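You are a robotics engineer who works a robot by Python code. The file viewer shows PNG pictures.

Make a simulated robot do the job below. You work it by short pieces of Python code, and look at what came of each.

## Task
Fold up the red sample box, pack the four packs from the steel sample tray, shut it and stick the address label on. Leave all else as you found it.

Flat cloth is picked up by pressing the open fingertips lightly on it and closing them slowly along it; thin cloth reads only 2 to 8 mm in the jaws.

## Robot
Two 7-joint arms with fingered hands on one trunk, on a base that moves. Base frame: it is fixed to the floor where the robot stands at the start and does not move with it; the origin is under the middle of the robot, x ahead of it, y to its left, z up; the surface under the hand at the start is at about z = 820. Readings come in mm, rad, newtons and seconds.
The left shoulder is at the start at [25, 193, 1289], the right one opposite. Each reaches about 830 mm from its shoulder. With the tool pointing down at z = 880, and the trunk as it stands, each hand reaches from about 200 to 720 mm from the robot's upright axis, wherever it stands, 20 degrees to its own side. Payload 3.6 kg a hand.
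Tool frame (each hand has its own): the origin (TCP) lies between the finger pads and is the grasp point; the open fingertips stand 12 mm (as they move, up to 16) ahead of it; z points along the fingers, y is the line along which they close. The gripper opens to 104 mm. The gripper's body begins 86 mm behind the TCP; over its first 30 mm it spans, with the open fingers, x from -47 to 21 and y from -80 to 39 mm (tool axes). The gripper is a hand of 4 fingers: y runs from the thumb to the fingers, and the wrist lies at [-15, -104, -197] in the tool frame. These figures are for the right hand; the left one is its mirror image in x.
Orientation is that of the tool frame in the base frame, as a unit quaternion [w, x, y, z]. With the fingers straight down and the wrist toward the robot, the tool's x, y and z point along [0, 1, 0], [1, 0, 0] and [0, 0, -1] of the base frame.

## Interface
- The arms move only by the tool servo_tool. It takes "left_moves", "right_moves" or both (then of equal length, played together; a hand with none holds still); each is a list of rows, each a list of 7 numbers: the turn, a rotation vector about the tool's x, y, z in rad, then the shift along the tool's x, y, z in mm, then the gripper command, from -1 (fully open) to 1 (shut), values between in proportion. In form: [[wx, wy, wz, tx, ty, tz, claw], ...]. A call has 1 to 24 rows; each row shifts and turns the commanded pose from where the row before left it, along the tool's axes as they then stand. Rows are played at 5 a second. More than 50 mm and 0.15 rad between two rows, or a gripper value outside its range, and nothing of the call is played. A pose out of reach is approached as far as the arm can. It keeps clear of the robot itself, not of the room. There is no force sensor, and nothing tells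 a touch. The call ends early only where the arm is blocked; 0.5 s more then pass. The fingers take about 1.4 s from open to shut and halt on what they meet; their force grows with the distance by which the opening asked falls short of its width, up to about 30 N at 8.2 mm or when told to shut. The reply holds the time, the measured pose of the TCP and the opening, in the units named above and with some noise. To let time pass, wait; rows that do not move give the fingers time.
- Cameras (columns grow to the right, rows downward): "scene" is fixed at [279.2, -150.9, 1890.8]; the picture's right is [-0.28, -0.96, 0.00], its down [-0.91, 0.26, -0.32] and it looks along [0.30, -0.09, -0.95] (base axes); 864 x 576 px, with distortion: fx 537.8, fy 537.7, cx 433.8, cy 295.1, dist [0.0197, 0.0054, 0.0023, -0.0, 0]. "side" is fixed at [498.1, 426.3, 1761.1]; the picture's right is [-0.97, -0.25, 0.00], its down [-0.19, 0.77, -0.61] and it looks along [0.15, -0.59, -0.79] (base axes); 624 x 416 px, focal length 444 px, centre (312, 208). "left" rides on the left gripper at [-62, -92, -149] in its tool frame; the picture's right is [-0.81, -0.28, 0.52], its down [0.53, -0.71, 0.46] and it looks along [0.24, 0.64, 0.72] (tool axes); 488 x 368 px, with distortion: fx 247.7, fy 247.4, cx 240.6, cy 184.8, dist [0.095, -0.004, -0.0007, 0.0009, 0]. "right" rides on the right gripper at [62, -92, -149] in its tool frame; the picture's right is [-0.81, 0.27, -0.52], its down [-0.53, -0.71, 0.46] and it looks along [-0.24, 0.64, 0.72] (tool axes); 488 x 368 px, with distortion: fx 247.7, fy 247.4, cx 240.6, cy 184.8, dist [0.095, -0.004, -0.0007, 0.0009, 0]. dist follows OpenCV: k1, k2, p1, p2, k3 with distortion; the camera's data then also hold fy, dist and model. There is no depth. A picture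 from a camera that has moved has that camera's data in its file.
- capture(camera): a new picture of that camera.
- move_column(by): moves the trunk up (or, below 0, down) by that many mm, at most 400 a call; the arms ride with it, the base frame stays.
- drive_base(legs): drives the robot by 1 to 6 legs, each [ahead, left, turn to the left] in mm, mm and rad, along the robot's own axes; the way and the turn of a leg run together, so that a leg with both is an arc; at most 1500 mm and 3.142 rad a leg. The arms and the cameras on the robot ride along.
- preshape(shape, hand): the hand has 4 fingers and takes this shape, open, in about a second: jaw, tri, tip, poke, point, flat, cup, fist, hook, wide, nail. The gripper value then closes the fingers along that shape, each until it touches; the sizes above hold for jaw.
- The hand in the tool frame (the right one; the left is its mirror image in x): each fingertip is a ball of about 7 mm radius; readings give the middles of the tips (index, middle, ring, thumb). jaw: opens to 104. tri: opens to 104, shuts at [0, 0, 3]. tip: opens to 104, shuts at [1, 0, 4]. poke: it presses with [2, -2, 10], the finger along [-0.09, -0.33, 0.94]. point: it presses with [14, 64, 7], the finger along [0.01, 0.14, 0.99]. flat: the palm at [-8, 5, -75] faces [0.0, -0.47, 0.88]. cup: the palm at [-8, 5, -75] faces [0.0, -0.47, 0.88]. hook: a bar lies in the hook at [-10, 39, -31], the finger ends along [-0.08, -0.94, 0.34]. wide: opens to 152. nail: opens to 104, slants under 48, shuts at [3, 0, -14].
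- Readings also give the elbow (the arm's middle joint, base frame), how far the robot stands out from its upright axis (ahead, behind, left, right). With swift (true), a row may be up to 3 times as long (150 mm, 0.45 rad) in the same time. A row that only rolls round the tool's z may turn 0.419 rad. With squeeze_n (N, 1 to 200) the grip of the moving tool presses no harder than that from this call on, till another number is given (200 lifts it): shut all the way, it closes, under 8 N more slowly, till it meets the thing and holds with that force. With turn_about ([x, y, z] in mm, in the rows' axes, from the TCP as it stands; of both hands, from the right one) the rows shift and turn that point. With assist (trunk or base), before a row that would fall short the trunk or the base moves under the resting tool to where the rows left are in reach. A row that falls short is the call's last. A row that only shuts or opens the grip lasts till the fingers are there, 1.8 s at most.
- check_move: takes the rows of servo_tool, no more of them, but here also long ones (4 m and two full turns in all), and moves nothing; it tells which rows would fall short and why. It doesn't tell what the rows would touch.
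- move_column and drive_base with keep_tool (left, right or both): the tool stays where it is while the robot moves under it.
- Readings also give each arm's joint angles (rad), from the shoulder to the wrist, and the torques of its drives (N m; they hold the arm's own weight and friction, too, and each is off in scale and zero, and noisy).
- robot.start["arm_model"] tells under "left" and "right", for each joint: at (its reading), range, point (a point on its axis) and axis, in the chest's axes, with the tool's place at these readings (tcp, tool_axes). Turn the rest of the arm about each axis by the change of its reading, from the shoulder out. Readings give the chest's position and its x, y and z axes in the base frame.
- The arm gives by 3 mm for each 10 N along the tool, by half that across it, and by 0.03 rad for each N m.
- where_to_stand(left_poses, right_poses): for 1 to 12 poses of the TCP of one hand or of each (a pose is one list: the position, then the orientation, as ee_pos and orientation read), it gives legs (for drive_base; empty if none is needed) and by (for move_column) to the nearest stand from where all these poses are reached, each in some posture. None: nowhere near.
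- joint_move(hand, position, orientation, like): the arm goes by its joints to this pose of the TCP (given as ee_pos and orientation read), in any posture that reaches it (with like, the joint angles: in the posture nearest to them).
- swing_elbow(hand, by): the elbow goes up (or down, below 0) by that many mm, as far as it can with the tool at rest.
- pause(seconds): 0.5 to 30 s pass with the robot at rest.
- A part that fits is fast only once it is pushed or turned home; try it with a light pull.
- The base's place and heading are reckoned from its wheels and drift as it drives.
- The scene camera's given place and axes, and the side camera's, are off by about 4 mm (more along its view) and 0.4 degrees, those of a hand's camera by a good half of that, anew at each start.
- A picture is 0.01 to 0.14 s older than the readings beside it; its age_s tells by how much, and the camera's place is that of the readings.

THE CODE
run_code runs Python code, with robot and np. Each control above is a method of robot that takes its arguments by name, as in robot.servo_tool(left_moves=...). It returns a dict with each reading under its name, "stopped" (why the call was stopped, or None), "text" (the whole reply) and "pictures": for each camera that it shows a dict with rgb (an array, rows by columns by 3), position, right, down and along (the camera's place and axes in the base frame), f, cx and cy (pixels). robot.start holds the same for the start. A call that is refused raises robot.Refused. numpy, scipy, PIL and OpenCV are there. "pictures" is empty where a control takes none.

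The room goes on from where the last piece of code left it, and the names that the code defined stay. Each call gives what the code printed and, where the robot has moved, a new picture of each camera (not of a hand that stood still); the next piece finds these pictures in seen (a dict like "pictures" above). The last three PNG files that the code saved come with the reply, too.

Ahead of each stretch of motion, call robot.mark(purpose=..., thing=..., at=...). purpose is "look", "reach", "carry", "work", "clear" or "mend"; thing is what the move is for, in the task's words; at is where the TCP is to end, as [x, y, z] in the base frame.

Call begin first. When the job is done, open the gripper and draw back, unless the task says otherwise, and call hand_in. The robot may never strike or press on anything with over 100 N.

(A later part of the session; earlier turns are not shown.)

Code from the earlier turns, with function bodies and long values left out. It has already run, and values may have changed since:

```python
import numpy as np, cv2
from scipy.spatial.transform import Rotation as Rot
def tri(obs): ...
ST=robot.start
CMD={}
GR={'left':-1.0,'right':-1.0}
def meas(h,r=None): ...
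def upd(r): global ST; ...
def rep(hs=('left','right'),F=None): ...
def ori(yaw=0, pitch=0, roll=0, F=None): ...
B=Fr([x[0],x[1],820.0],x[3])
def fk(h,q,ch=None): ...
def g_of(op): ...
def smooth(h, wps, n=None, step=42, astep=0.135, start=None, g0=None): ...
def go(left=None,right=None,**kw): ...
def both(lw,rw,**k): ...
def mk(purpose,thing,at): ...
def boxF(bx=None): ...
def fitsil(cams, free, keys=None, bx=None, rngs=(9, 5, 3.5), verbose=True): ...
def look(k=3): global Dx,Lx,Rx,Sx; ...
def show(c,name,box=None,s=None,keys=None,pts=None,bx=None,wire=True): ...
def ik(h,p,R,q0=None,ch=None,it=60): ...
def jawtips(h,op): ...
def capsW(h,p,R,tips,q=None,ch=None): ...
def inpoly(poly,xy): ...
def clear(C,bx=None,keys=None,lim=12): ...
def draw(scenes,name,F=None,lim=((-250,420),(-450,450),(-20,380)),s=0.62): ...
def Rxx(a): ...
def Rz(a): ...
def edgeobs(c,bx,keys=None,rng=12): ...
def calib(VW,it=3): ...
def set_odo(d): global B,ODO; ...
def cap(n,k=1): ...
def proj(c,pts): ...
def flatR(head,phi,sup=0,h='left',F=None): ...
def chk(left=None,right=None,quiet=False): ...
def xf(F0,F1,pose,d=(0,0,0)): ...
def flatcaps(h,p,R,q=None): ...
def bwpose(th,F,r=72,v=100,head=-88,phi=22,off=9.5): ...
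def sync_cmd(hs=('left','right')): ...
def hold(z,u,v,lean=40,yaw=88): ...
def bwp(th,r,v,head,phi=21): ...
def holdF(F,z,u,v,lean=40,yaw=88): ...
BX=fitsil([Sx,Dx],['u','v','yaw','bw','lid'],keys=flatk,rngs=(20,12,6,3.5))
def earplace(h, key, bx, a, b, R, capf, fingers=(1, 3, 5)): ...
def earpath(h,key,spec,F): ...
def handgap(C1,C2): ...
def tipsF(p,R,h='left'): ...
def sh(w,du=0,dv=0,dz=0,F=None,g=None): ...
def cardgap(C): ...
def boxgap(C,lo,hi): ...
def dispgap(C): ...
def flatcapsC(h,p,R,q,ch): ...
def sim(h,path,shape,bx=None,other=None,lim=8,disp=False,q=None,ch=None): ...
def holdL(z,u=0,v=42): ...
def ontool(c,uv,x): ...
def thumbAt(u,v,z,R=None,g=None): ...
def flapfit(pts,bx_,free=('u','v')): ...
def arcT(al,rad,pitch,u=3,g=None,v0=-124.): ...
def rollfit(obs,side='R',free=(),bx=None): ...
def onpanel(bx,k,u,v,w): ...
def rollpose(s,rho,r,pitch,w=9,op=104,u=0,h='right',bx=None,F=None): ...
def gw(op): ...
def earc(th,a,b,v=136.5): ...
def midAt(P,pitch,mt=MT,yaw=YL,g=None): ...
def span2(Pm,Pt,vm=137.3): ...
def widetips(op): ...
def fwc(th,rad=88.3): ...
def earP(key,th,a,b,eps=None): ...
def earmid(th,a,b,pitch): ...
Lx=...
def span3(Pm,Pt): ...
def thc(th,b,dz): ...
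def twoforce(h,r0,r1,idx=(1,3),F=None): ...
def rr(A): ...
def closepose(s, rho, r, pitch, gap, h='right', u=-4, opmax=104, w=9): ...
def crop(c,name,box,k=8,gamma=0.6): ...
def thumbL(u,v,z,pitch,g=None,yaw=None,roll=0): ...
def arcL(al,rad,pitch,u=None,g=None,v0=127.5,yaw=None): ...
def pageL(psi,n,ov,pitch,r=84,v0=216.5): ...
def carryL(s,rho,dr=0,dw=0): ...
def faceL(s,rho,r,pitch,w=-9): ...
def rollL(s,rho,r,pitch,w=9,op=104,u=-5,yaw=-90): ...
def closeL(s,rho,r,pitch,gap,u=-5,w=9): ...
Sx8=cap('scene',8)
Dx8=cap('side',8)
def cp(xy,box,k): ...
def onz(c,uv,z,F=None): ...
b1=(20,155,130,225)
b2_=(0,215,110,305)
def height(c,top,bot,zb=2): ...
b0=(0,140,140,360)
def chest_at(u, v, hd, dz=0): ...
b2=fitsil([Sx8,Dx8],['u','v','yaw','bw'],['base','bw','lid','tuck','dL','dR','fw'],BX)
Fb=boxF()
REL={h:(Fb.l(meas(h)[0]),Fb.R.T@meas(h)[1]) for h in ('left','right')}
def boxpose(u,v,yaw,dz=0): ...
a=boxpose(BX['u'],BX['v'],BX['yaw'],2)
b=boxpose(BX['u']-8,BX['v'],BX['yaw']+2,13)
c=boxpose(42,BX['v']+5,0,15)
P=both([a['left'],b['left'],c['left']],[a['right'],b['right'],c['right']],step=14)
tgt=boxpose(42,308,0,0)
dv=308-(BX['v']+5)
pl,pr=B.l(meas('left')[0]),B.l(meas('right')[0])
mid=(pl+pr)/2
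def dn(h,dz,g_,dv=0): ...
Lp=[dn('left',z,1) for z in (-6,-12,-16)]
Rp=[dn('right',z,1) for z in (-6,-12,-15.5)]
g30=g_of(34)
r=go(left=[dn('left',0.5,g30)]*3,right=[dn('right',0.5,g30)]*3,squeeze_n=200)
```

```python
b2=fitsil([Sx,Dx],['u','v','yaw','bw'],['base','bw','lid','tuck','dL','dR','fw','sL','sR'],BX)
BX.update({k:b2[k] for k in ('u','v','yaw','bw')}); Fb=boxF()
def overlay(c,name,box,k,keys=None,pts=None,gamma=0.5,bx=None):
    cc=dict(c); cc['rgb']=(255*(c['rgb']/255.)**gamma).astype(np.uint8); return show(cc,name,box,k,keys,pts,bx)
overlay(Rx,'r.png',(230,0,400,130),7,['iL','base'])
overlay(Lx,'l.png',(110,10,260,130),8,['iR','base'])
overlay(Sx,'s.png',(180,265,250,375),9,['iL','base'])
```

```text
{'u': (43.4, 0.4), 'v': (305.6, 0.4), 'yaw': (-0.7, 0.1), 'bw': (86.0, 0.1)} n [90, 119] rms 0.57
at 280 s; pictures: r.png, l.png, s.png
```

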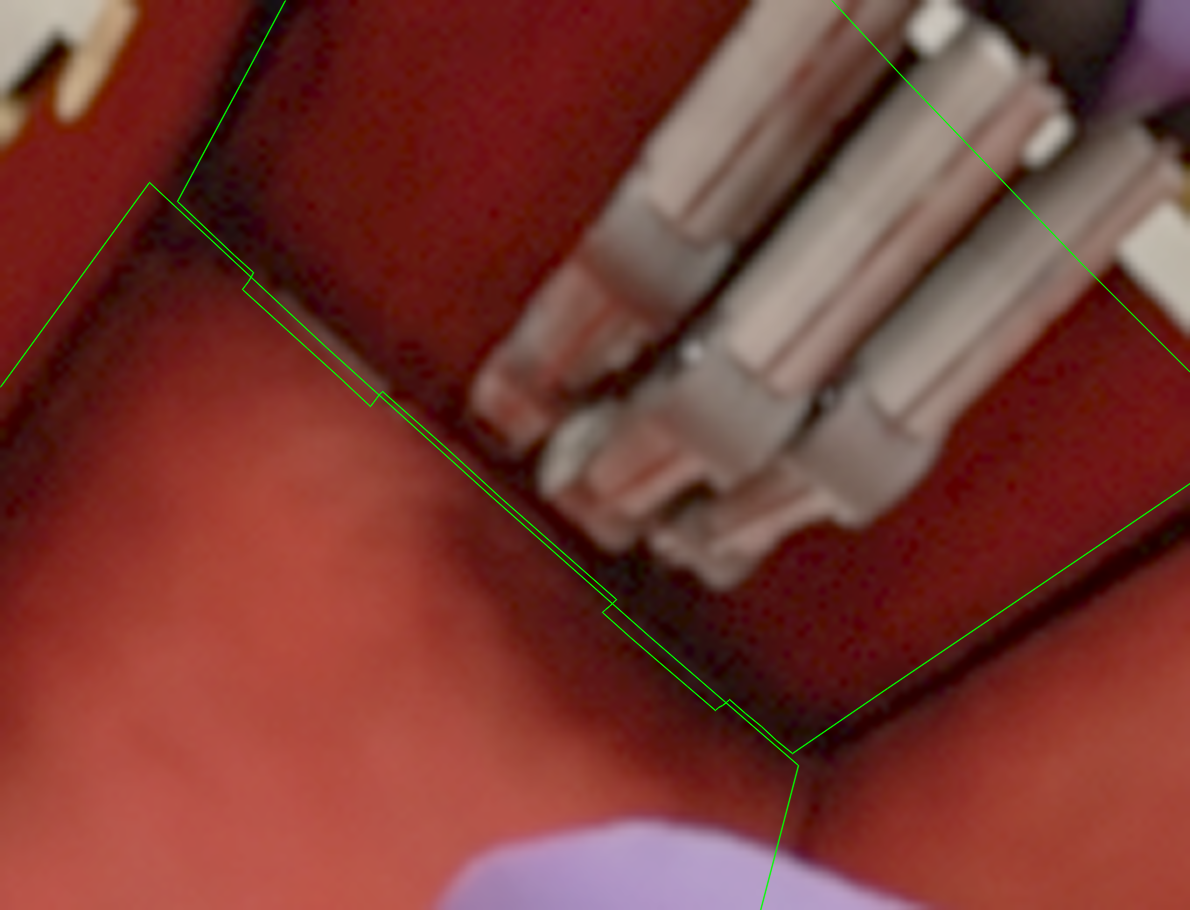

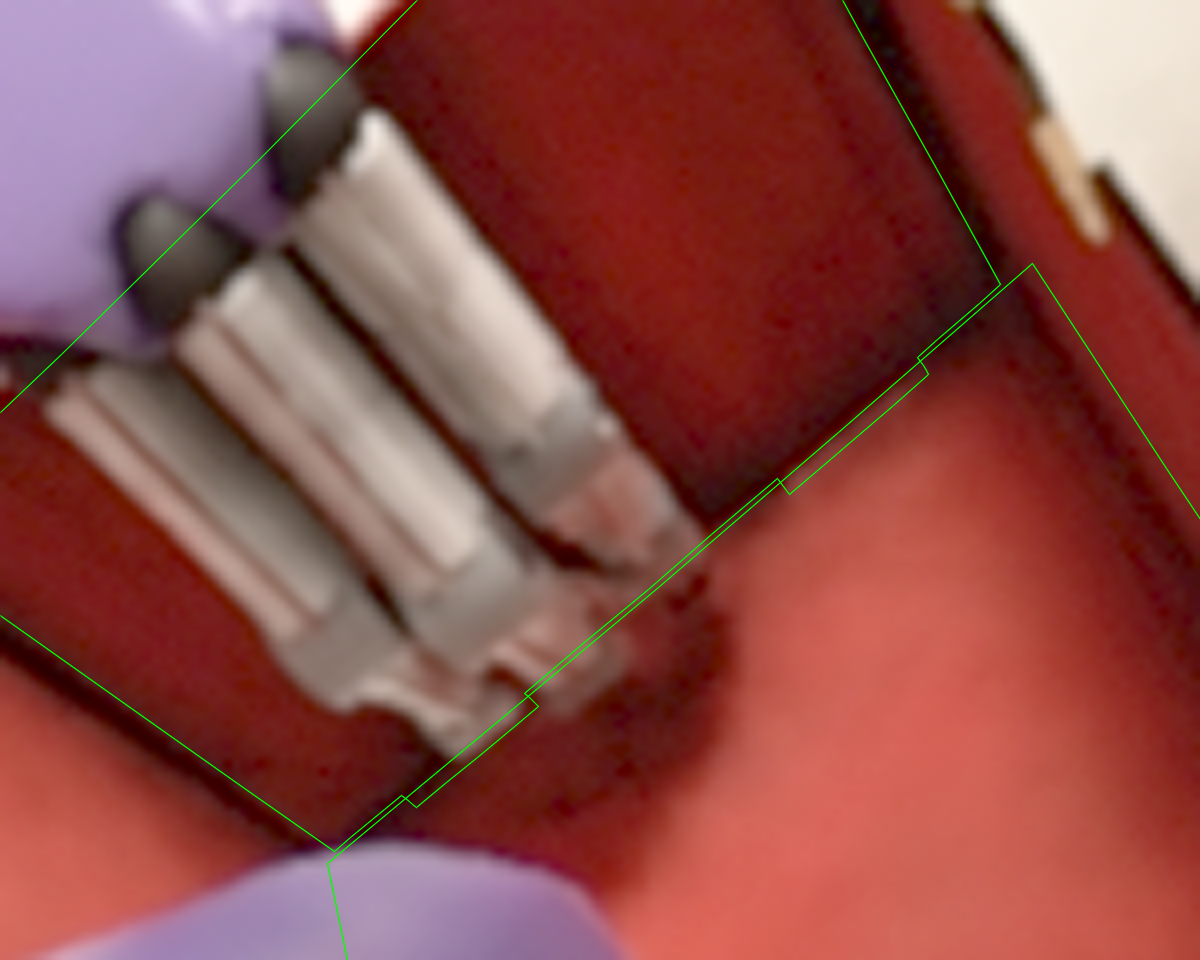

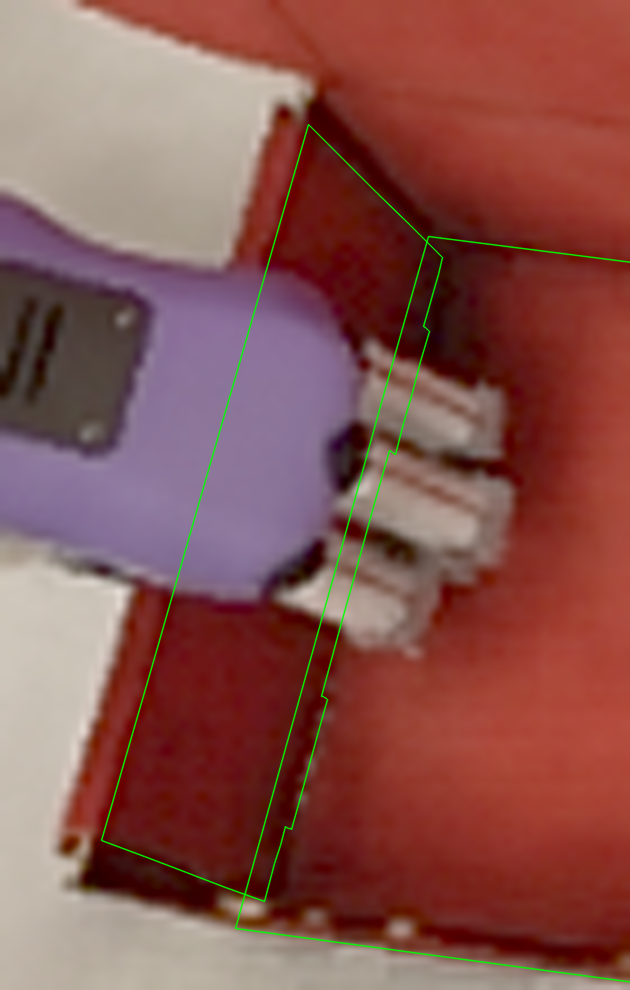

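```python
gl=GR['left']
Lw=[(B.w([36,434,112]),ori(-88,-3),g_of(40)),(B.w([0,560,135]),ori(-55,0),g_of(70)),(B.w([-20,830,130]),ori(25,0),-1)]
Rw=[(B.w([36,177,108]),ori(89,-4),g_of(40)),(B.w([-10,130,130]),ori(84,2),g_of(40)),(B.w([-78,55,135]),ori(70,10),g_of(40))]
PL=smooth('left',Lw); PR=smooth('right',Rw,n=9)
print(len(PL),len(PR)); chk(left=PL,right=PR)
C=sim('left',PL,'jaw',lim=6); print(min(cardgap(c) for c in C))
C=sim('right',PR,'jaw',lim=6)
```

```text
18 9
every row is in reach
0 [[4.0, 102.0, 60.0], [-9.0, 153.0, 66.0]] ik 0 q4 1.76 {}  
1 [[3.0, 102.0, 101.0], [-10.0, 155.0, 106.0]] ik 0 q4 1.84 {}  
2 [[4.0, 108.0, 113.0], [-15.0, 165.0, 117.0]] ik 0 q4 1.91 {}  
3 [[0.0, 131.0, 121.0], [-28.0, 193.0, 125.0]] ik 0 q4 2.01 {}  
4 [[-6.0, 166.0, 127.0], [-44.0, 229.0, 130.0]] ik 0 q4 2.09 {}  
5 [[-11.0, 203.0, 130.0], [-61.0, 266.0, 132.0]] ik 0 q4 2.15 {}  
6 [[-13.0, 234.0, 131.0], [-74.0, 295.0, 133.0]] ik 0 q4 2.18 {}  
7 [[-15.0, 264.0, 131.0], [-86.0, 319.0, 133.0]] ik 0 q4 2.21 {}  
8 [[-16.0, 294.0, 131.0], [-96.0, 342.0, 133.0]] ik 0 q4 2.22 {}  
9 [[-17.0, 325.0, 131.0], [-105.0, 364.0, 133.0]] ik 0 q4 2.23 {}  
10 [[-17.0, 357.0, 131.0], [-112.0, 384.0, 132.0]] ik 0 q4 2.23 {}  
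11 [[-18.0, 388.0, 130.0], [-119.0, 404.0, 132.0]] ik 0 q4 2.22 {}  
12 [[-18.0, 420.0, 130.0], [-124.0, 423.0, 132.0]] ik 0 q4 2.2 {}  
13 [[-19.0, 452.0, 129.0], [-127.0, 441.0, 131.0]] ik 0 q4 2.18 {}  
14 [[-19.0, 484.0, 129.0], [-128.0, 459.0, 131.0]] ik 0 q4 2.15 {}  
15 [[-20.0, 515.0, 128.0], [-128.0, 475.0, 130.0]] ik 0 q4 2.12 {}  
16 [[-21.0, 546.0, 127.0], [-125.0, 491.0, 129.0]] ik 0 q4 2.08 {}  
17 [[-21.0, 559.0, 126.0], [-123.0, 498.0, 128.0]] ik 0 q4 2.06 {}  
(207, 'r2')
0 [[6.0, -102.0, 42.0], [-5.0, -152.0, 51.0]] ik 0 q4 1.7 {}  
1 [[6.0, -102.0, 78.0], [-5.0, -154.0, 85.0]] ik 0 q4 1.77 {}  
2 [[5.0, -102.0, 102.0], [-6.0, -157.0, 107.0]] ik 0 q4 1.81 {}  
3 [[-8.0, -117.0, 116.0], [-21.0, -171.0, 119.0]] ik 0 q4 1.87 {}  
4 [[-33.0, -144.0, 126.0], [-48.0, -198.0, 126.0]] ik 0 q4 1.95 {}  
5 [[-52.0, -168.0, 130.0], [-72.0, -221.0, 127.0]] ik 0 q4 2.0 {}  
6 [[-71.0, -193.0, 133.0], [-94.0, -244.0, 128.0]] ik 0 q4 2.03 {}  
7 [[-90.0, -218.0, 135.0], [-117.0, -267.0, 128.0]] ik 0 q4 2.05 {}  
8 [[-99.0, -230.0, 136.0], [-128.0, -278.0, 128.0]] ik 0 q4 2.04 {}
at 280 s; pictures: scene, side
```

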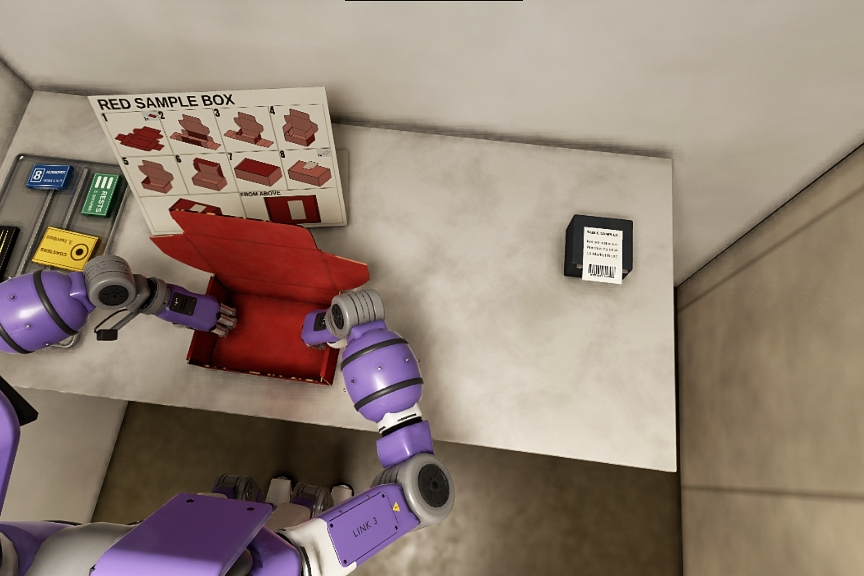

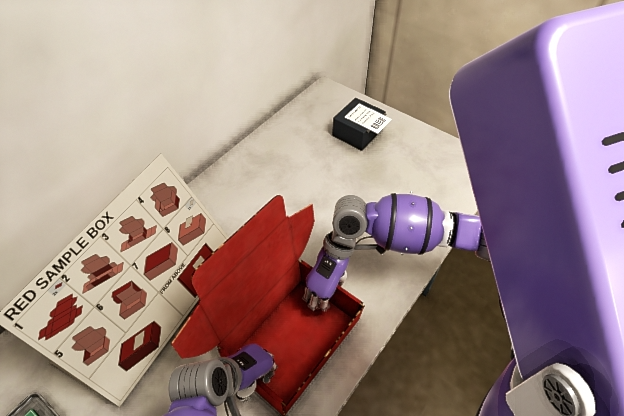

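```python
mk('reach','packs in the steel sample tray',PL[-1][0])
r=go(left=PL,right=PR)
rep(['left','right']); print(ST['stands out'])
look()
L1=Lx
crop(Lx,'l.png',(0,0,488,368),2,0.8)
overlay(Sx,'s.png',(170,190,390,400),5)
```

```text
left tcp [-18.8 830.9 127.4] err [ 1.2  0.9 -2.6] rot [-0.1 -0.1  0.1] open 96.5 jaw
   tips [[37.0, 848.9, 123.9], [29.7, 865.4, 123.5], [22.1, 881.3, 127.3], [-72.4, 805.3, 125.8]] tool [[-7.4, 58.2, 3.5], [10.7, 58.6, 3.9], [28.3, 58.5, 0.0], [-0.4, -59.4, 1.6]]
   q [0.757, 1.77, -1.302, 2.054, 0.468, -0.595, 1.525] tau [4.89, 10.58, 5.66, 0.85, -0.28, 0.02, 0.19] elb [-334.  855.  517.]
right tcp [-78.1  55.7 134.1] err [-0.1  0.7 -0.9] rot [ 0.  -0.1 -0. ] open 39.5 jaw
   tips [[-73.6, 83.6, 135.5], [-58.3, 77.9, 135.3], [-43.9, 71.7, 138.4], [-87.3, 29.7, 126.2]] tool [[5.3, 27.6, 3.5], [-11.0, 27.4, 3.6], [-26.7, 27.0, 0.5], [-0.3, -28.5, 3.0]]
   q [-0.443, 0.974, 0.408, 2.046, 1.77, -1.182, -1.215] tau [3.53, 9.35, 5.22, 3.87, 0.84, 0.24, 0.06] elb [-401. -101.  331.]
t 283.9 base [290.9, 279.9, -0.412] chest [284.8, 279.6, 1305.8] [0.9025, -0.3956, -0.1704]
[381.0, 260.0, 577.0, 545.0]
at 286 s; pictures: scene, right, left, side, l.png, s.png
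```

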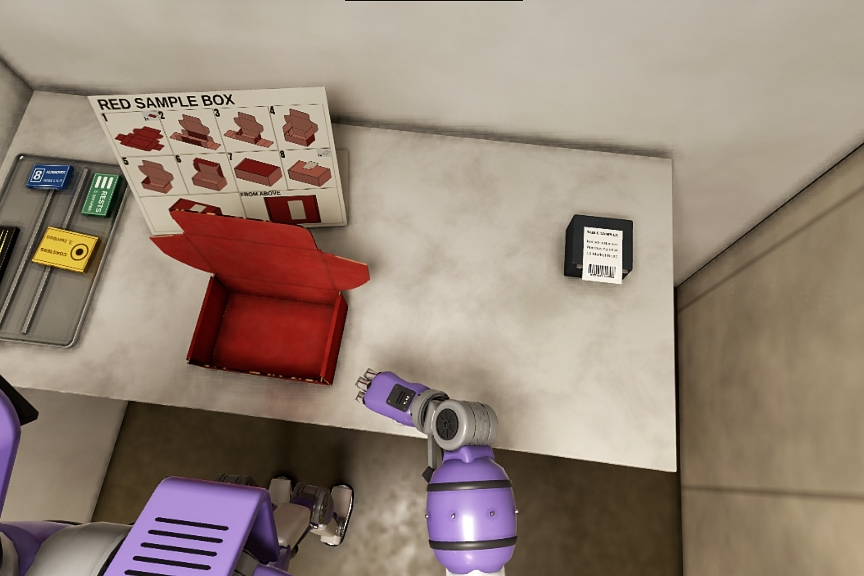

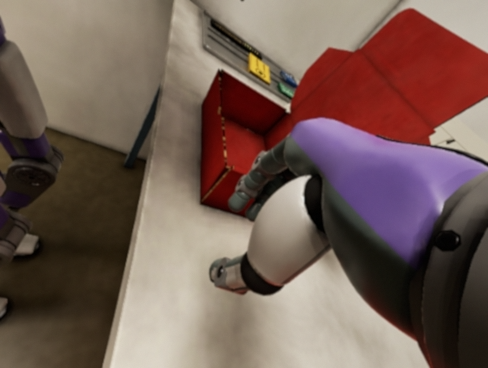

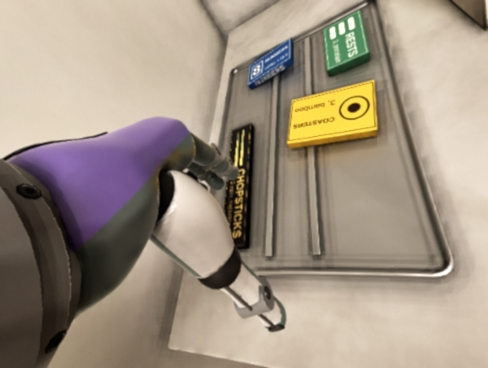

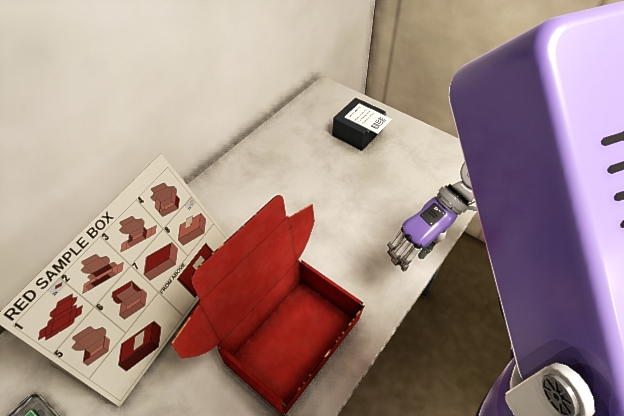

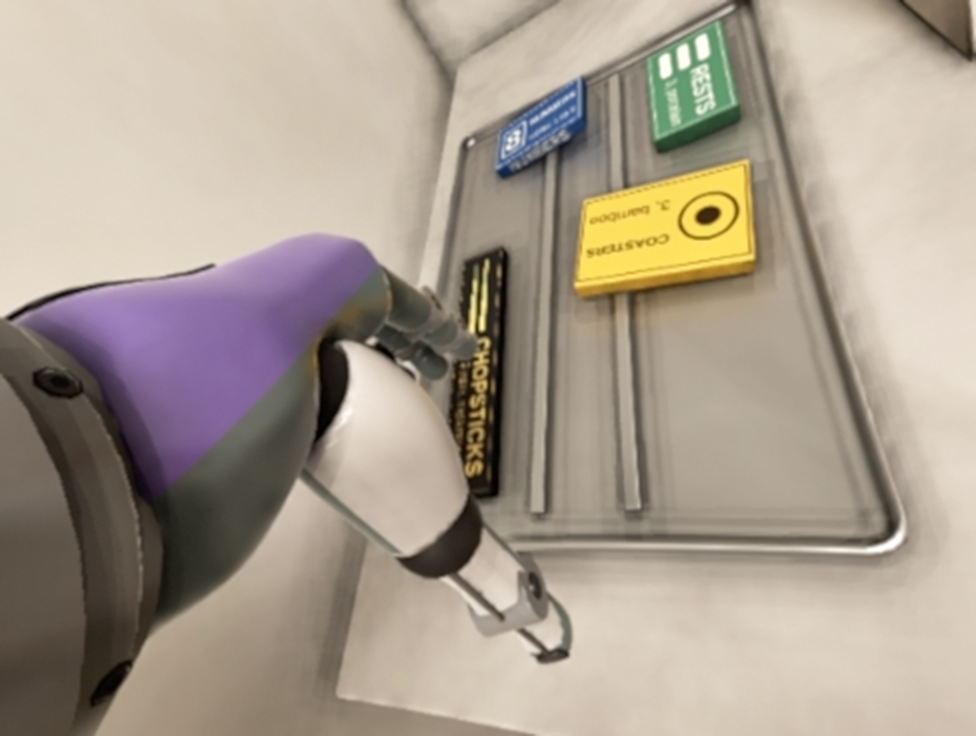

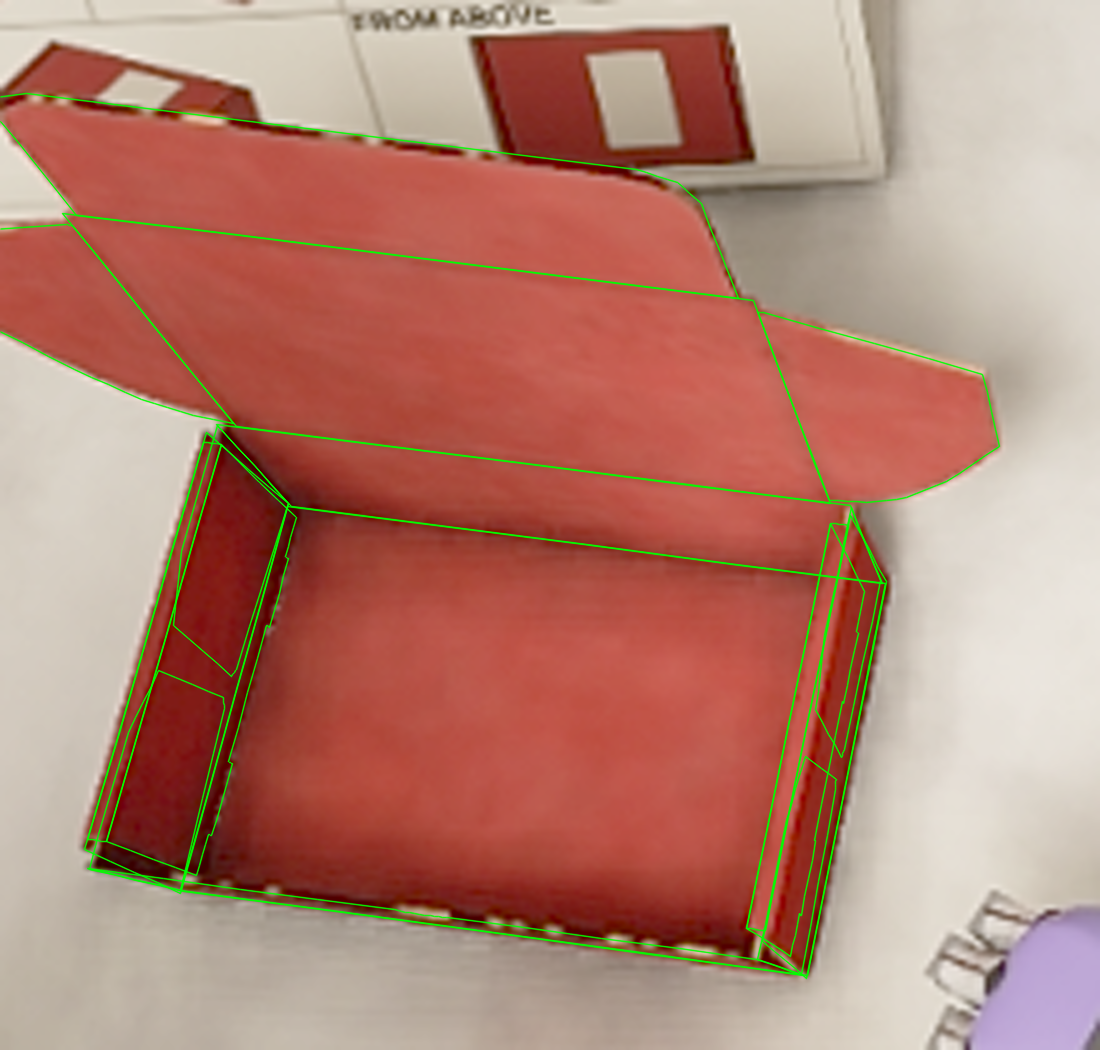

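```python
L1=cap('left',8)
crop(L1,'l.png',(230,0,390,110),7,0.8)
crop(L1,'l2.png',(200,70,400,160),6,0.8)
crop(L1,'l3.png',(195,110,335,290),6,0.6)
```

```text
at 289 s; pictures: l.png, l2.png, l3.png
```

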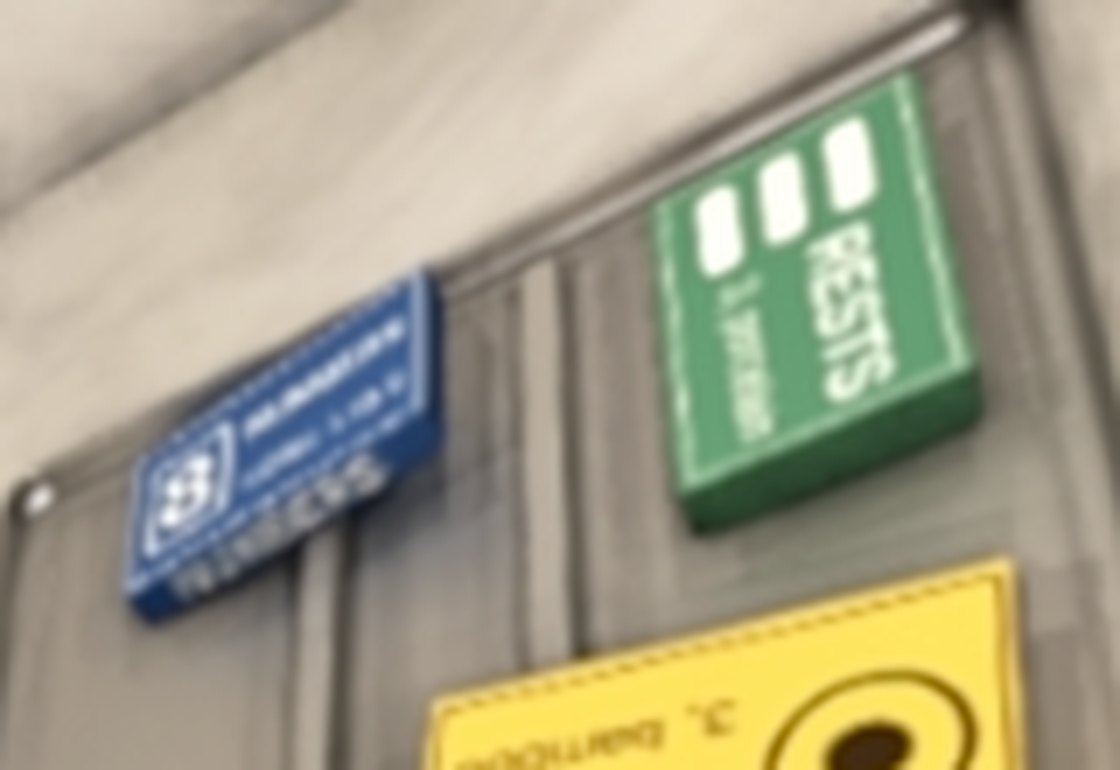

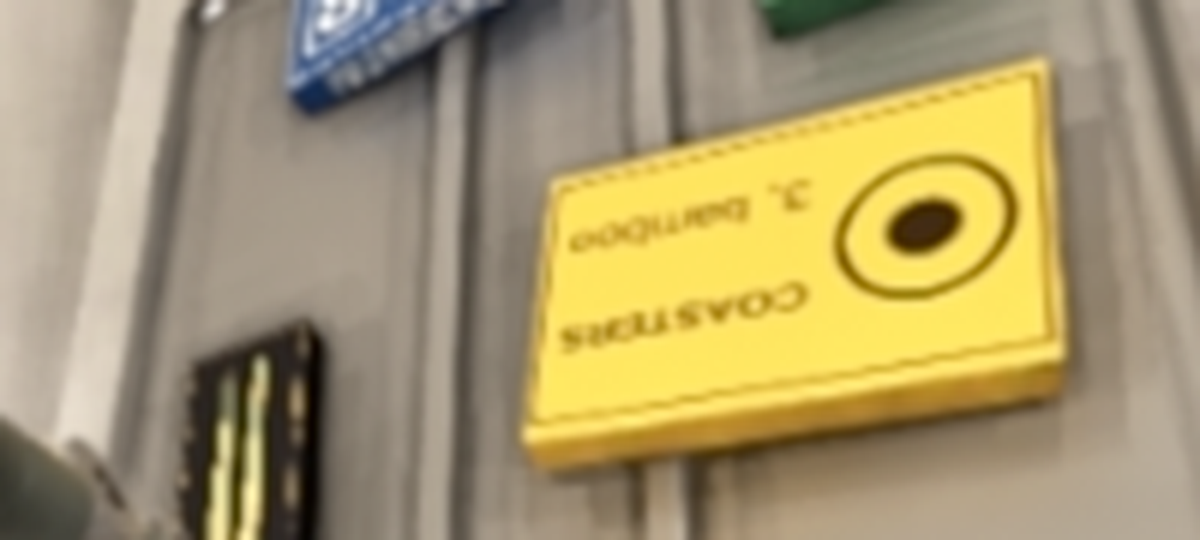

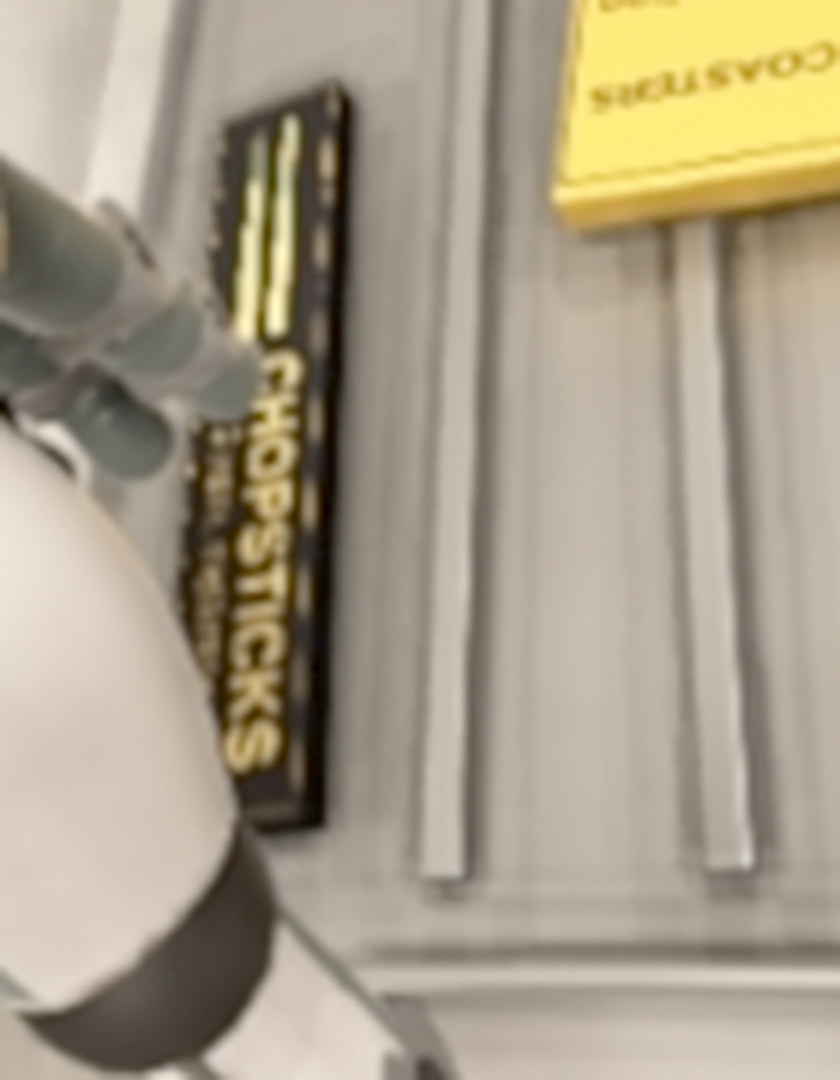

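```python
c1=(230,0,390,110); c2=(200,70,400,160); c3=(195,110,335,290)
def T2(sxy,sb,sk,lxy,lb,lk):
    p,e=tri([(Sx8,*cp(sxy,sb,sk)),(L1,*cp(lxy,lb,lk))]); return B.l(p).round(1),np.round(e,1).tolist()
print('green'); 
for s,l in zip([(752,178),(997,203),(858,612),(610,580)],[(652,203),(908,68),(975,372),(680,497)]): print(T2(s,b1,10,l,c1,7))
print(' bot',T2((893,632),b1,10,(982,418),c1,7))
print('blue')
for s,l in zip([(143,90),(508,100),(420,320),(52,300)],[(135,458),(425,265),(425,412),(125,598)]): print(T2(s,b1,10,l,c1,7))
print(' bot',T2((460,352),b1,10,(440,452),c1,7))
print('yellow')
for s,l in zip([(480,112),(988,218),(832,575),(315,458)],[(550,178),(1048,58),(1065,352),(522,432)]): print(T2(s,b2_,10,l,c2,6))
print(' bot',T2((852,590),b2_,10,(1062,398),c2,6))
print('black',T2((165,117),b2_,10,(338,80),c3,6),T2((203,148),b2_,10,(355,108),c3,6))
print('rib ends',T2((120,965),b0,5,(730,868),c3,6),T2((430,140),b0,5,(540,262),c1,7))
for n,xy in dict(farL=(225,125),farR=(338,80),nearR=(305,815),leftedge=(180,570),leftedge2=(210,260)).items(): print(n,onz(L1,cp(xy,c3,6),18).round(1))
print('nearRbot',onz(L1,cp((325,825),c3,6),6))
for n,xy in dict(leftrim1=(165,120),leftrim2=(135,240),nearrim=(600,975)).items(): print(n,onz(L1,cp(xy,c3,6),14).round(1))
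for n,xy in dict(farrim1=(950,25),farrim2=(600,205),farL=(35,490)).items(): print(n,onz(L1,cp(xy,c1,7),14).round(1))
print('wall', [onz(L1,np.array(xy)/2.,0).round(0) for xy in ((338,697),(455,75),(365,540))])
```

```text
green
(array([357.5, 782.2,  20.4]), [[-0.4, -0.3], [0.5, 0.3]])
(array([359.5, 729. ,  18.6]), [[-0.6, -0.5], [0.9, 0.6]])
(array([258.1, 727.1,  18.4]), [[-0.4, -0.3], [0.6, 0.5]])
(array([258.3, 781.1,  18.9]), [[-0.2, -0.2], [0.3, 0.2]])
 bot (array([259.4, 727. ,   6.5]), [[-0.4, -0.4], [0.7, 0.5]])
blue
(array([362.1, 921.7,  19.9]), [[-0.5, -0.2], [0.5, 0.2]])
(array([365.3, 834.2,  28.7]), [[-0.4, -0.2], [0.4, 0.2]])
(array([309.4, 833.6,  29.3]), [[-0.2, -0.1], [0.2, 0.1]])
(array([308.8, 921.9,  18.6]), [[0.1, 0.1], [-0.1, -0.0]])
 bot (array([308.9, 833.4,  17.6]), [[-0.6, -0.4], [0.7, 0.4]])
yellow
(array([215.4, 830.8,  29.4]), [[-0.3, -0.2], [0.4, 0.2]])
(array([209.4, 727.1,  16.3]), [[-0.1, -0.1], [0.2, 0.2]])
(array([127.6, 732.8,  18.5]), [[-0.6, -0.9], [1.4, 1.4]])
(array([134.9, 834.9,  32.5]), [[-0.7, -0.6], [1.0, 0.7]])
 bot (array([127.3, 735.2,   6.8]), [[-0.3, -0.4], [0.6, 0.7]])
black (array([210.4, 905.8,  17.2]), [[-0.2, -0.1], [0.2, 0.1]]) (array([208.6, 905.6,   6.5]), [[-0.5, -0.2], [0.5, 0.3]])
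rib ends (array([-10.5, 810.8,   9.9]), [[-0.0, -0.8], [0.5, 1.5]]) (array([369.7, 810.8,  13.4]), [[-0.1, -0.1], [0.2, 0.1]])
farL [207.9 943.2  18. ]
farR [210.  905.8  18. ]
nearR [  2.7 895.9  18. ]
leftedge [ 65.1 937.3  18. ]
leftedge2 [159.3 941.7  18. ]
nearRbot [  4.059 898.036   6.   ]
leftrim1 [222.9 969.7  14. ]
leftrim2 [178.8 973.6  14. ]
nearrim [-28.  834.1  14. ]
farrim1 [376.8 721.2  14. ]
farrim2 [379.3 796.1  14. ]
farL [381.8 962.4  14. ]
wall [array([-113., 1007.,    0.]), array([ 549., 1014.,    0.]), array([ -21., 1012.,    0.])]
at 289 s; pictures: none, as the robot has not moved
```

```python
PACK={'black':dict(c=[105.5,920.3,12.3],yaw=92.8,roll=0,w=39,L=207),'blue':dict(c=[336.4,878,18.2],yaw=-1.5,roll=-6.4,w=54.5,L=88),
      'yellow':dict(c=[171.8,781.4,18.2],yaw=-3.4,roll=7.4,w=82,L=104),'green':dict(c=[308.4,754.8,12.8],yaw=0.9,roll=0,w=100.5,L=54)}
print((ori(0,0,10)@[1,0,0])@B.R)
T_={k:(np.array(v['c'])+[0,0,5],v['yaw'],0,v['roll']) for k,v in PACK.items()}
T_.update({'boxblack':([43+38,305,16],0,20,0),'boxblue':([18,303,14],0,0,0),'boxhigh':([20,305,135],0,0,0)})
for st in [(-335,465,-32,0),(-335,465,-32,80),(-335,480,-25,80),(-335,465,-15,80),(-335,440,-20,120),(-335,430,0,150)]:
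    ch=chest_at(*st); print(st,'shoulder',B.l(fk('left',ST['left_joint angles'],ch)[2][1]).round(0))
    for k,(p,yaw,pit,ro) in T_.items():
        q,e=ik('left',B.w(p),ori(yaw,pit,ro),q0=[0.6,0.8,-0.8,1.5,0.5,-1.0,0.8],ch=ch,it=200); print('   ',k,np.round(q,2),round(e,1),B.l(fk('left',q,ch)[2][3]).round(0))
```

```text
[0.    0.985 0.174]
(-335, 465, -32, 0) shoulder [-222.  618.  482.]
    black [-0.27  0.6   0.6   1.6   0.09 -1.63  1.71] 0.0 [-192.  824.  248.]
    blue [ 0.71  0.96  0.06  0.2   1.39 -0.74 -0.84] 2.5 [ 13. 773. 345.]
    yellow [ 0.33  1.61 -1.2   1.79  0.   -0.58  1.93] 0.0 [-45. 876. 469.]
    green [ 0.36  1.24 -0.68  1.22  0.83 -0.49  0.85] 0.0 [-31. 839. 369.]
    boxblack [ 0.5   0.27 -1.06  1.62 -0.58 -1.57  1.59] 0.0 [-95. 608. 196.]
    boxblue [ 0.49  0.26 -0.98  1.76 -0.24 -1.69  1.48] 0.0 [-98. 607. 195.]
    boxhigh [ 1.12  0.44 -1.44  2.05  0.4  -1.98  1.94] 0.0 [ 39. 581. 314.]
(-335, 465, -32, 80) shoulder [-188.  597.  398.]
    black [-0.09  0.5   0.89  1.88  0.04 -1.82  1.44] 0.0 [-187.  797.  157.]
    blue [ 0.22  1.04  0.52  0.96  1.27 -0.92 -0.32] 0.0 [-41. 832. 251.]
    yellow [-0.41  0.64  0.78  2.06  0.62 -1.06  0.31] 0.0 [-213.  852.  217.]
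    green [ 0.61  1.62 -0.9   1.57  0.83 -0.43  1.19] 0.0 [ -6. 852. 396.]
    boxblack [ 0.65  0.29 -0.98  1.99 -0.64 -1.79  1.35] 0.0 [-75. 603. 106.]
    boxblue [ 0.65  0.23 -0.91  2.09 -0.33 -1.98  1.31] 0.0 [-82. 587. 103.]
    boxhigh [ 1.85  0.43 -1.72  2.28  0.93 -1.98  2.36] 0.0 [115. 528. 360.]
(-335, 480, -25, 80) shoulder [-206.  629.  398.]
    black [ 0.02  0.59  0.65  1.89  0.04 -1.89  1.53] 0.0 [-188.  829.  158.]
    blue [ 0.5   1.12  0.03  1.    1.33 -0.82 -0.18] 0.0 [-48. 865. 266.]
    yellow [-0.25  0.8   0.54  2.07  0.55 -1.1   0.44] 0.0 [-202.  885.  217.]
    green [ 0.6   1.34 -0.56  1.55  0.83 -0.72  0.86] 0.0 [-41. 883. 319.]
    boxblack [ 0.72  0.16 -1.06  1.86 -0.63 -1.74  1.33] 0.0 [-91. 604. 108.]
    boxblue [ 1.14  0.27 -1.41  1.96  0.15 -1.98  1.79] 0.0 [ 10. 588. 175.]
    boxhigh [ 1.8   0.26 -1.66  2.15  0.87 -1.98  2.23] 0.0 [ 92. 549. 345.]
(-335, 465, -15, 80) shoulder [-233.  634.  398.]
    black [ 0.19  0.79  0.3   1.8   0.18 -1.88  1.68] 0.0 [-189.  859.  184.]
    blue [ 1.    0.94 -0.29  0.81  1.22 -0.89 -0.29] 0.0 [-43. 840. 258.]
    yellow [ 0.57  1.54 -0.78  1.99  0.51 -0.75  1.17] 0.0 [-128.  928.  373.]
    green [ 0.87  1.03 -0.58  1.42  0.78 -0.9   0.56] 0.0 [-68. 859. 256.]
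    boxblack [ 0.74  0.08 -1.14  1.8  -0.63 -1.66  1.27] 0.0 [-121.  601.  108.]
    boxblue [ 0.77  0.04 -1.1   1.91 -0.29 -1.88  1.25] 0.0 [-115.  588.  112.]
    boxhigh [ 1.73  0.14 -1.61  2.08  0.78 -1.98  2.08] 0.0 [ 64. 568. 325.]
(-335, 440, -20, 120) shoulder [-201.  593.  356.]
    black [ 0.17  0.67  0.7   1.9   0.09 -1.92  1.41] 0.0 [-181.  808.  129.]
    blue [ 0.77  1.14 -0.01  0.96  1.35 -0.94 -0.27] 0.0 [-45. 838. 238.]
    yellow [ 0.91  1.87 -1.16  2.09  0.45 -0.55  1.4 ] 0.0 [-111.  886.  422.]
    green [ 0.72  1.38 -0.49  1.59  0.97 -0.77  0.68] 0.0 [-58. 865. 292.]
    boxblack [ 0.76  0.17 -1.05  2.09 -0.69 -1.8   1.15] 0.0 [-102.  588.   59.]
    boxblue [ 1.64  0.28 -1.74  2.17  0.54 -1.98  2.16] 0.0 [ 80. 554. 223.]
    boxhigh [ 2.06  0.26 -1.66  2.3   1.05 -1.98  2.31] 0.0 [107. 536. 351.]
(-335, 430, 0, 150) shoulder [-247.  620.  325.]
    black [ 0.8   1.   -0.14  1.84  0.39 -1.98  1.72] 0.0 [-182.  879.  161.]
    blue [ 1.52  0.76 -0.44  0.81  1.08 -1.09 -0.3 ] 0.0 [-41. 825. 207.]
    yellow [ 0.9   1.26 -0.48  2.03  0.78 -1.08  0.6 ] 0.0 [-189.  913.  231.]
    green [ 1.33  0.81 -0.61  1.46  0.78 -1.16  0.36] 0.0 [-75. 835. 174.]
    boxblack [ 0.89 -0.07 -1.21  1.99 -0.67 -1.73  0.99] 0.0 [-144.  570.   33.]
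    boxblue [ 1.71 -0.03 -1.68  2.06  0.52 -1.98  1.92] 0.0 [ 32. 581. 187.]
    boxhigh [ 2.13 -0.07 -1.53  2.14  1.02 -1.98  2.07] 0.0 [ 62. 569. 318.]
at 289 s; pictures: none, as the robot has not moved
```

```python
w=(B.w([135,855,135]),ori(16,0),g_of(80))
PL=smooth('left',[w]); chk(left=PL)
mk('reach','blue pack',B.w([336,878,20]))
r=go(left=PL)
rep(['left']); print(ST['stands out'])
me=B.l(np.array([*ST['robot x, y, heading'][:2],820])); print(me)
S1=(-355,465,-18)
def after(pB,S):
    me=B.l(np.array([*ST['robot x, y, heading'][:2],820])); h0=np.degrees(ST['robot x, y, heading'][2]-B.a)
    return Rot.from_euler('z',S[2]-h0,degrees=True).apply(np.array(pB)-me)+[S[0],S[1],0]
print('elbow after',after(B.l(ST['left_elbow']),S1),'hand',after(B.l(meas('left')[0]),S1),'right',after(B.l(meas('right')[0]),S1),after(B.l(ST['right_elbow']),S1))
L2=cap('left',5); crop(L2,'l.png',(0,0,488,368),2,0.8)
```

```text
every row is in reach
left tcp [133.1 856.4 134.5] err [-1.9  1.4 -0.5] rot [ 0.  0. -0.] open 77.2 jaw
   tips [[178.2, 863.4, 130.4], [174.0, 879.7, 129.9], [172.0, 895.0, 134.7], [93.9, 844.7, 131.1]] tool [[-5.6, 45.3, 4.1], [11.2, 45.7, 4.6], [26.5, 48.0, -0.2], [-0.4, -40.9, 3.4]]
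   q [0.967, 1.347, -1.131, 1.468, 1.066, -0.668, 0.616] tau [9.39, 10.14, 7.17, 1.62, -0.11, 0.57, 0.14] elb [-243.  842.  427.]
t 292.4 base [290.9, 279.9, -0.412] chest [284.5, 281.3, 1309.1] [0.9036, -0.396, -0.1632]
[536.0, 260.0, 586.0, 544.0]
[-337.409  355.411    0.   ]
elbow after [-116.421  899.684  426.6  ] hand [245.768 798.782 134.5  ] right [-199.356  100.561  134.2  ] [-552.208   44.927  334.5  ]
at 292 s; pictures: scene, left, side, l.png
```

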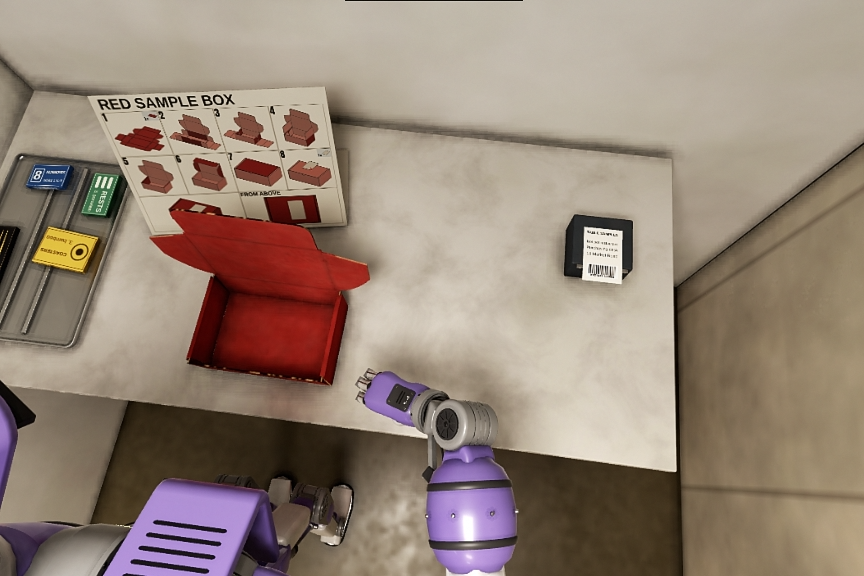

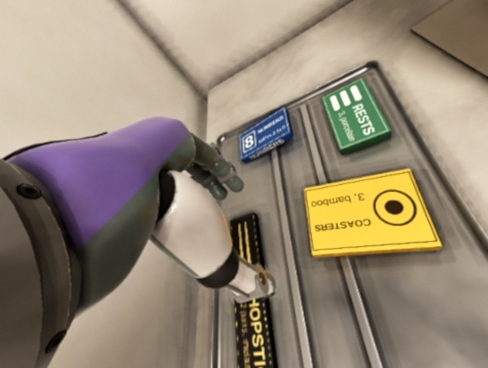

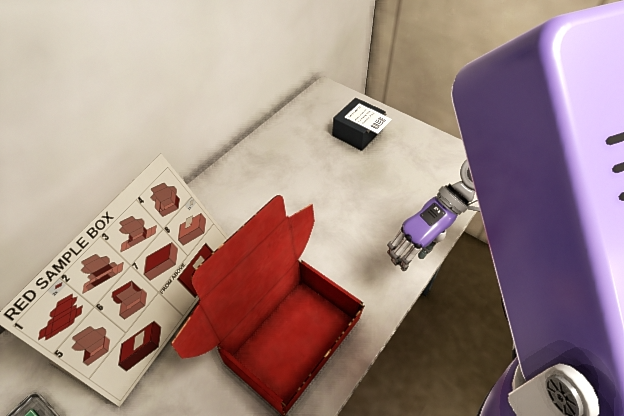

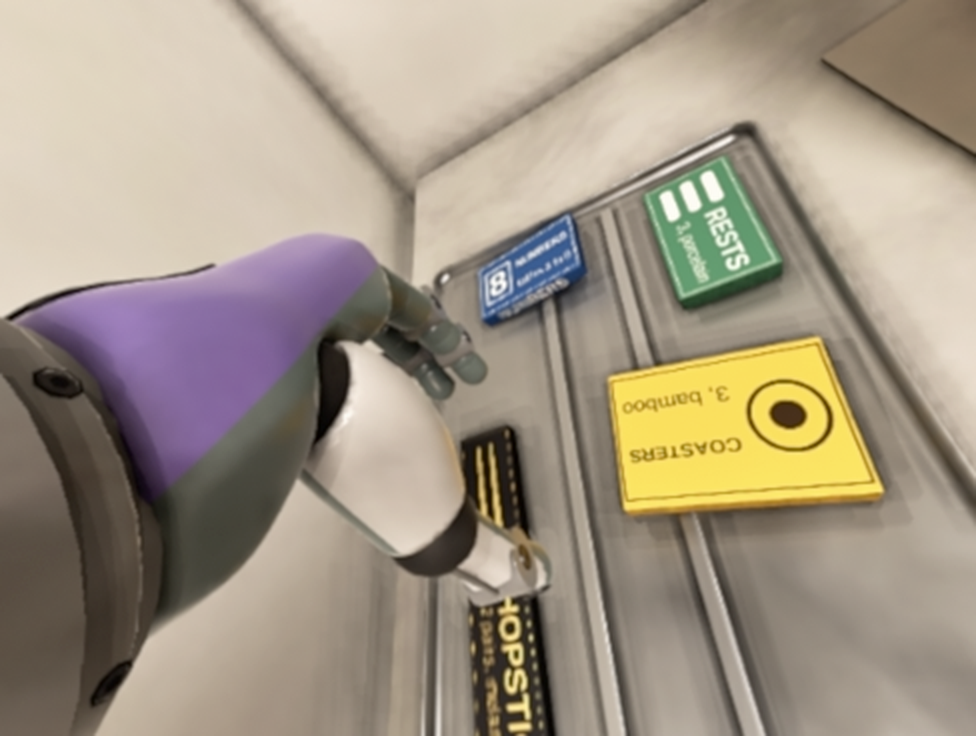

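```python
def leg_to(S):
    me=B.l(np.array([*ST['robot x, y, heading'][:2],820])); h0=ST['robot x, y, heading'][2]-B.a; th=np.radians(S[2])-h0
    d=Rot.from_euler('z',-h0).apply([S[0]-me[0],S[1]-me[1],0])[:2]
    if abs(th)>1e-3:
        V=np.array([[np.sin(th),-(1-np.cos(th))],[1-np.cos(th),np.sin(th)]])/th; d=np.linalg.solve(V,d)
    return [float(d[0]),float(d[1]),float(th)]
def mypose(): 
    me=B.l(np.array([*ST['robot x, y, heading'][:2],820])); return me[0].round(1),me[1].round(1),round(np.degrees(ST['robot x, y, heading'][2]-B.a),1)
leg=leg_to(S1); print(leg)
mk('reach','blue pack',B.w([246,799,135]))
r=upd(robot.drive_base(legs=[leg])); print(r['stopped'],mypose(),r['stands out'])
sync_cmd(); rep(['left','right'])
look(); L3=cap('left',6)
crop(L2,'l.png',(225,65,455,265),5,0.8)
crop(L3,'l2.png',(100,40,488,368),3,0.8)
```

```text
[-34.89794050965233, 105.83090702832078, -0.3096007711080522]
None (np.float64(-355.0), np.float64(464.8), np.float64(-18.4)) [536.0, 260.0, 587.0, 544.0]
left cmd shift [114.7 -58.9  -1.3] 18.06
right cmd shift [-122.8   46.2   -1.7] 17.96
left tcp [248.5 796.6 132.6] err [-1.1  0.5 -1.1] rot [-0.1  0.1 -0. ] open 80.3 jaw
   tips [[294.9, 788.6, 128.5], [296.0, 806.0, 129.0], [297.5, 821.4, 132.8], [200.2, 798.6, 129.9]] tool [[-6.3, 46.6, 4.1], [11.1, 47.1, 3.6], [26.5, 48.0, -0.2], [0.2, -48.4, 2.7]]
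   q [0.965, 1.349, -1.131, 1.471, 1.061, -0.667, 0.623] tau [9.69, 9.67, 6.71, 1.3, 0.02, 0.61, 0.01] elb [-116.  900.  429.]
right tcp [-200.1  101.8  133.3] err [0.7 0.6 0. ] rot [-0.1  0.  -0. ] open 39.5 jaw
   tips [[-187.1, 126.9, 134.6], [-174.4, 116.8, 134.5], [-162.6, 106.4, 137.4], [-216.8, 79.9, 125.5]] tool [[5.3, 27.6, 3.5], [-11.0, 27.4, 3.6], [-26.7, 27.0, 0.5], [-0.3, -28.5, 3.0]]
   q [-0.442, 0.974, 0.398, 2.039, 1.766, -1.18, -1.216] tau [3.69, 9.71, 5.81, 3.75, 0.82, 0.28, 0.04] elb [-556.   47.  334.]
t 294.4 base [318.1, 387.3, -0.729] chest [314.4, 390.1, 1307.6] [0.7359, -0.6571, -0.1633]
at 294 s; pictures: scene, right, left, side, l.png, l2.png
```

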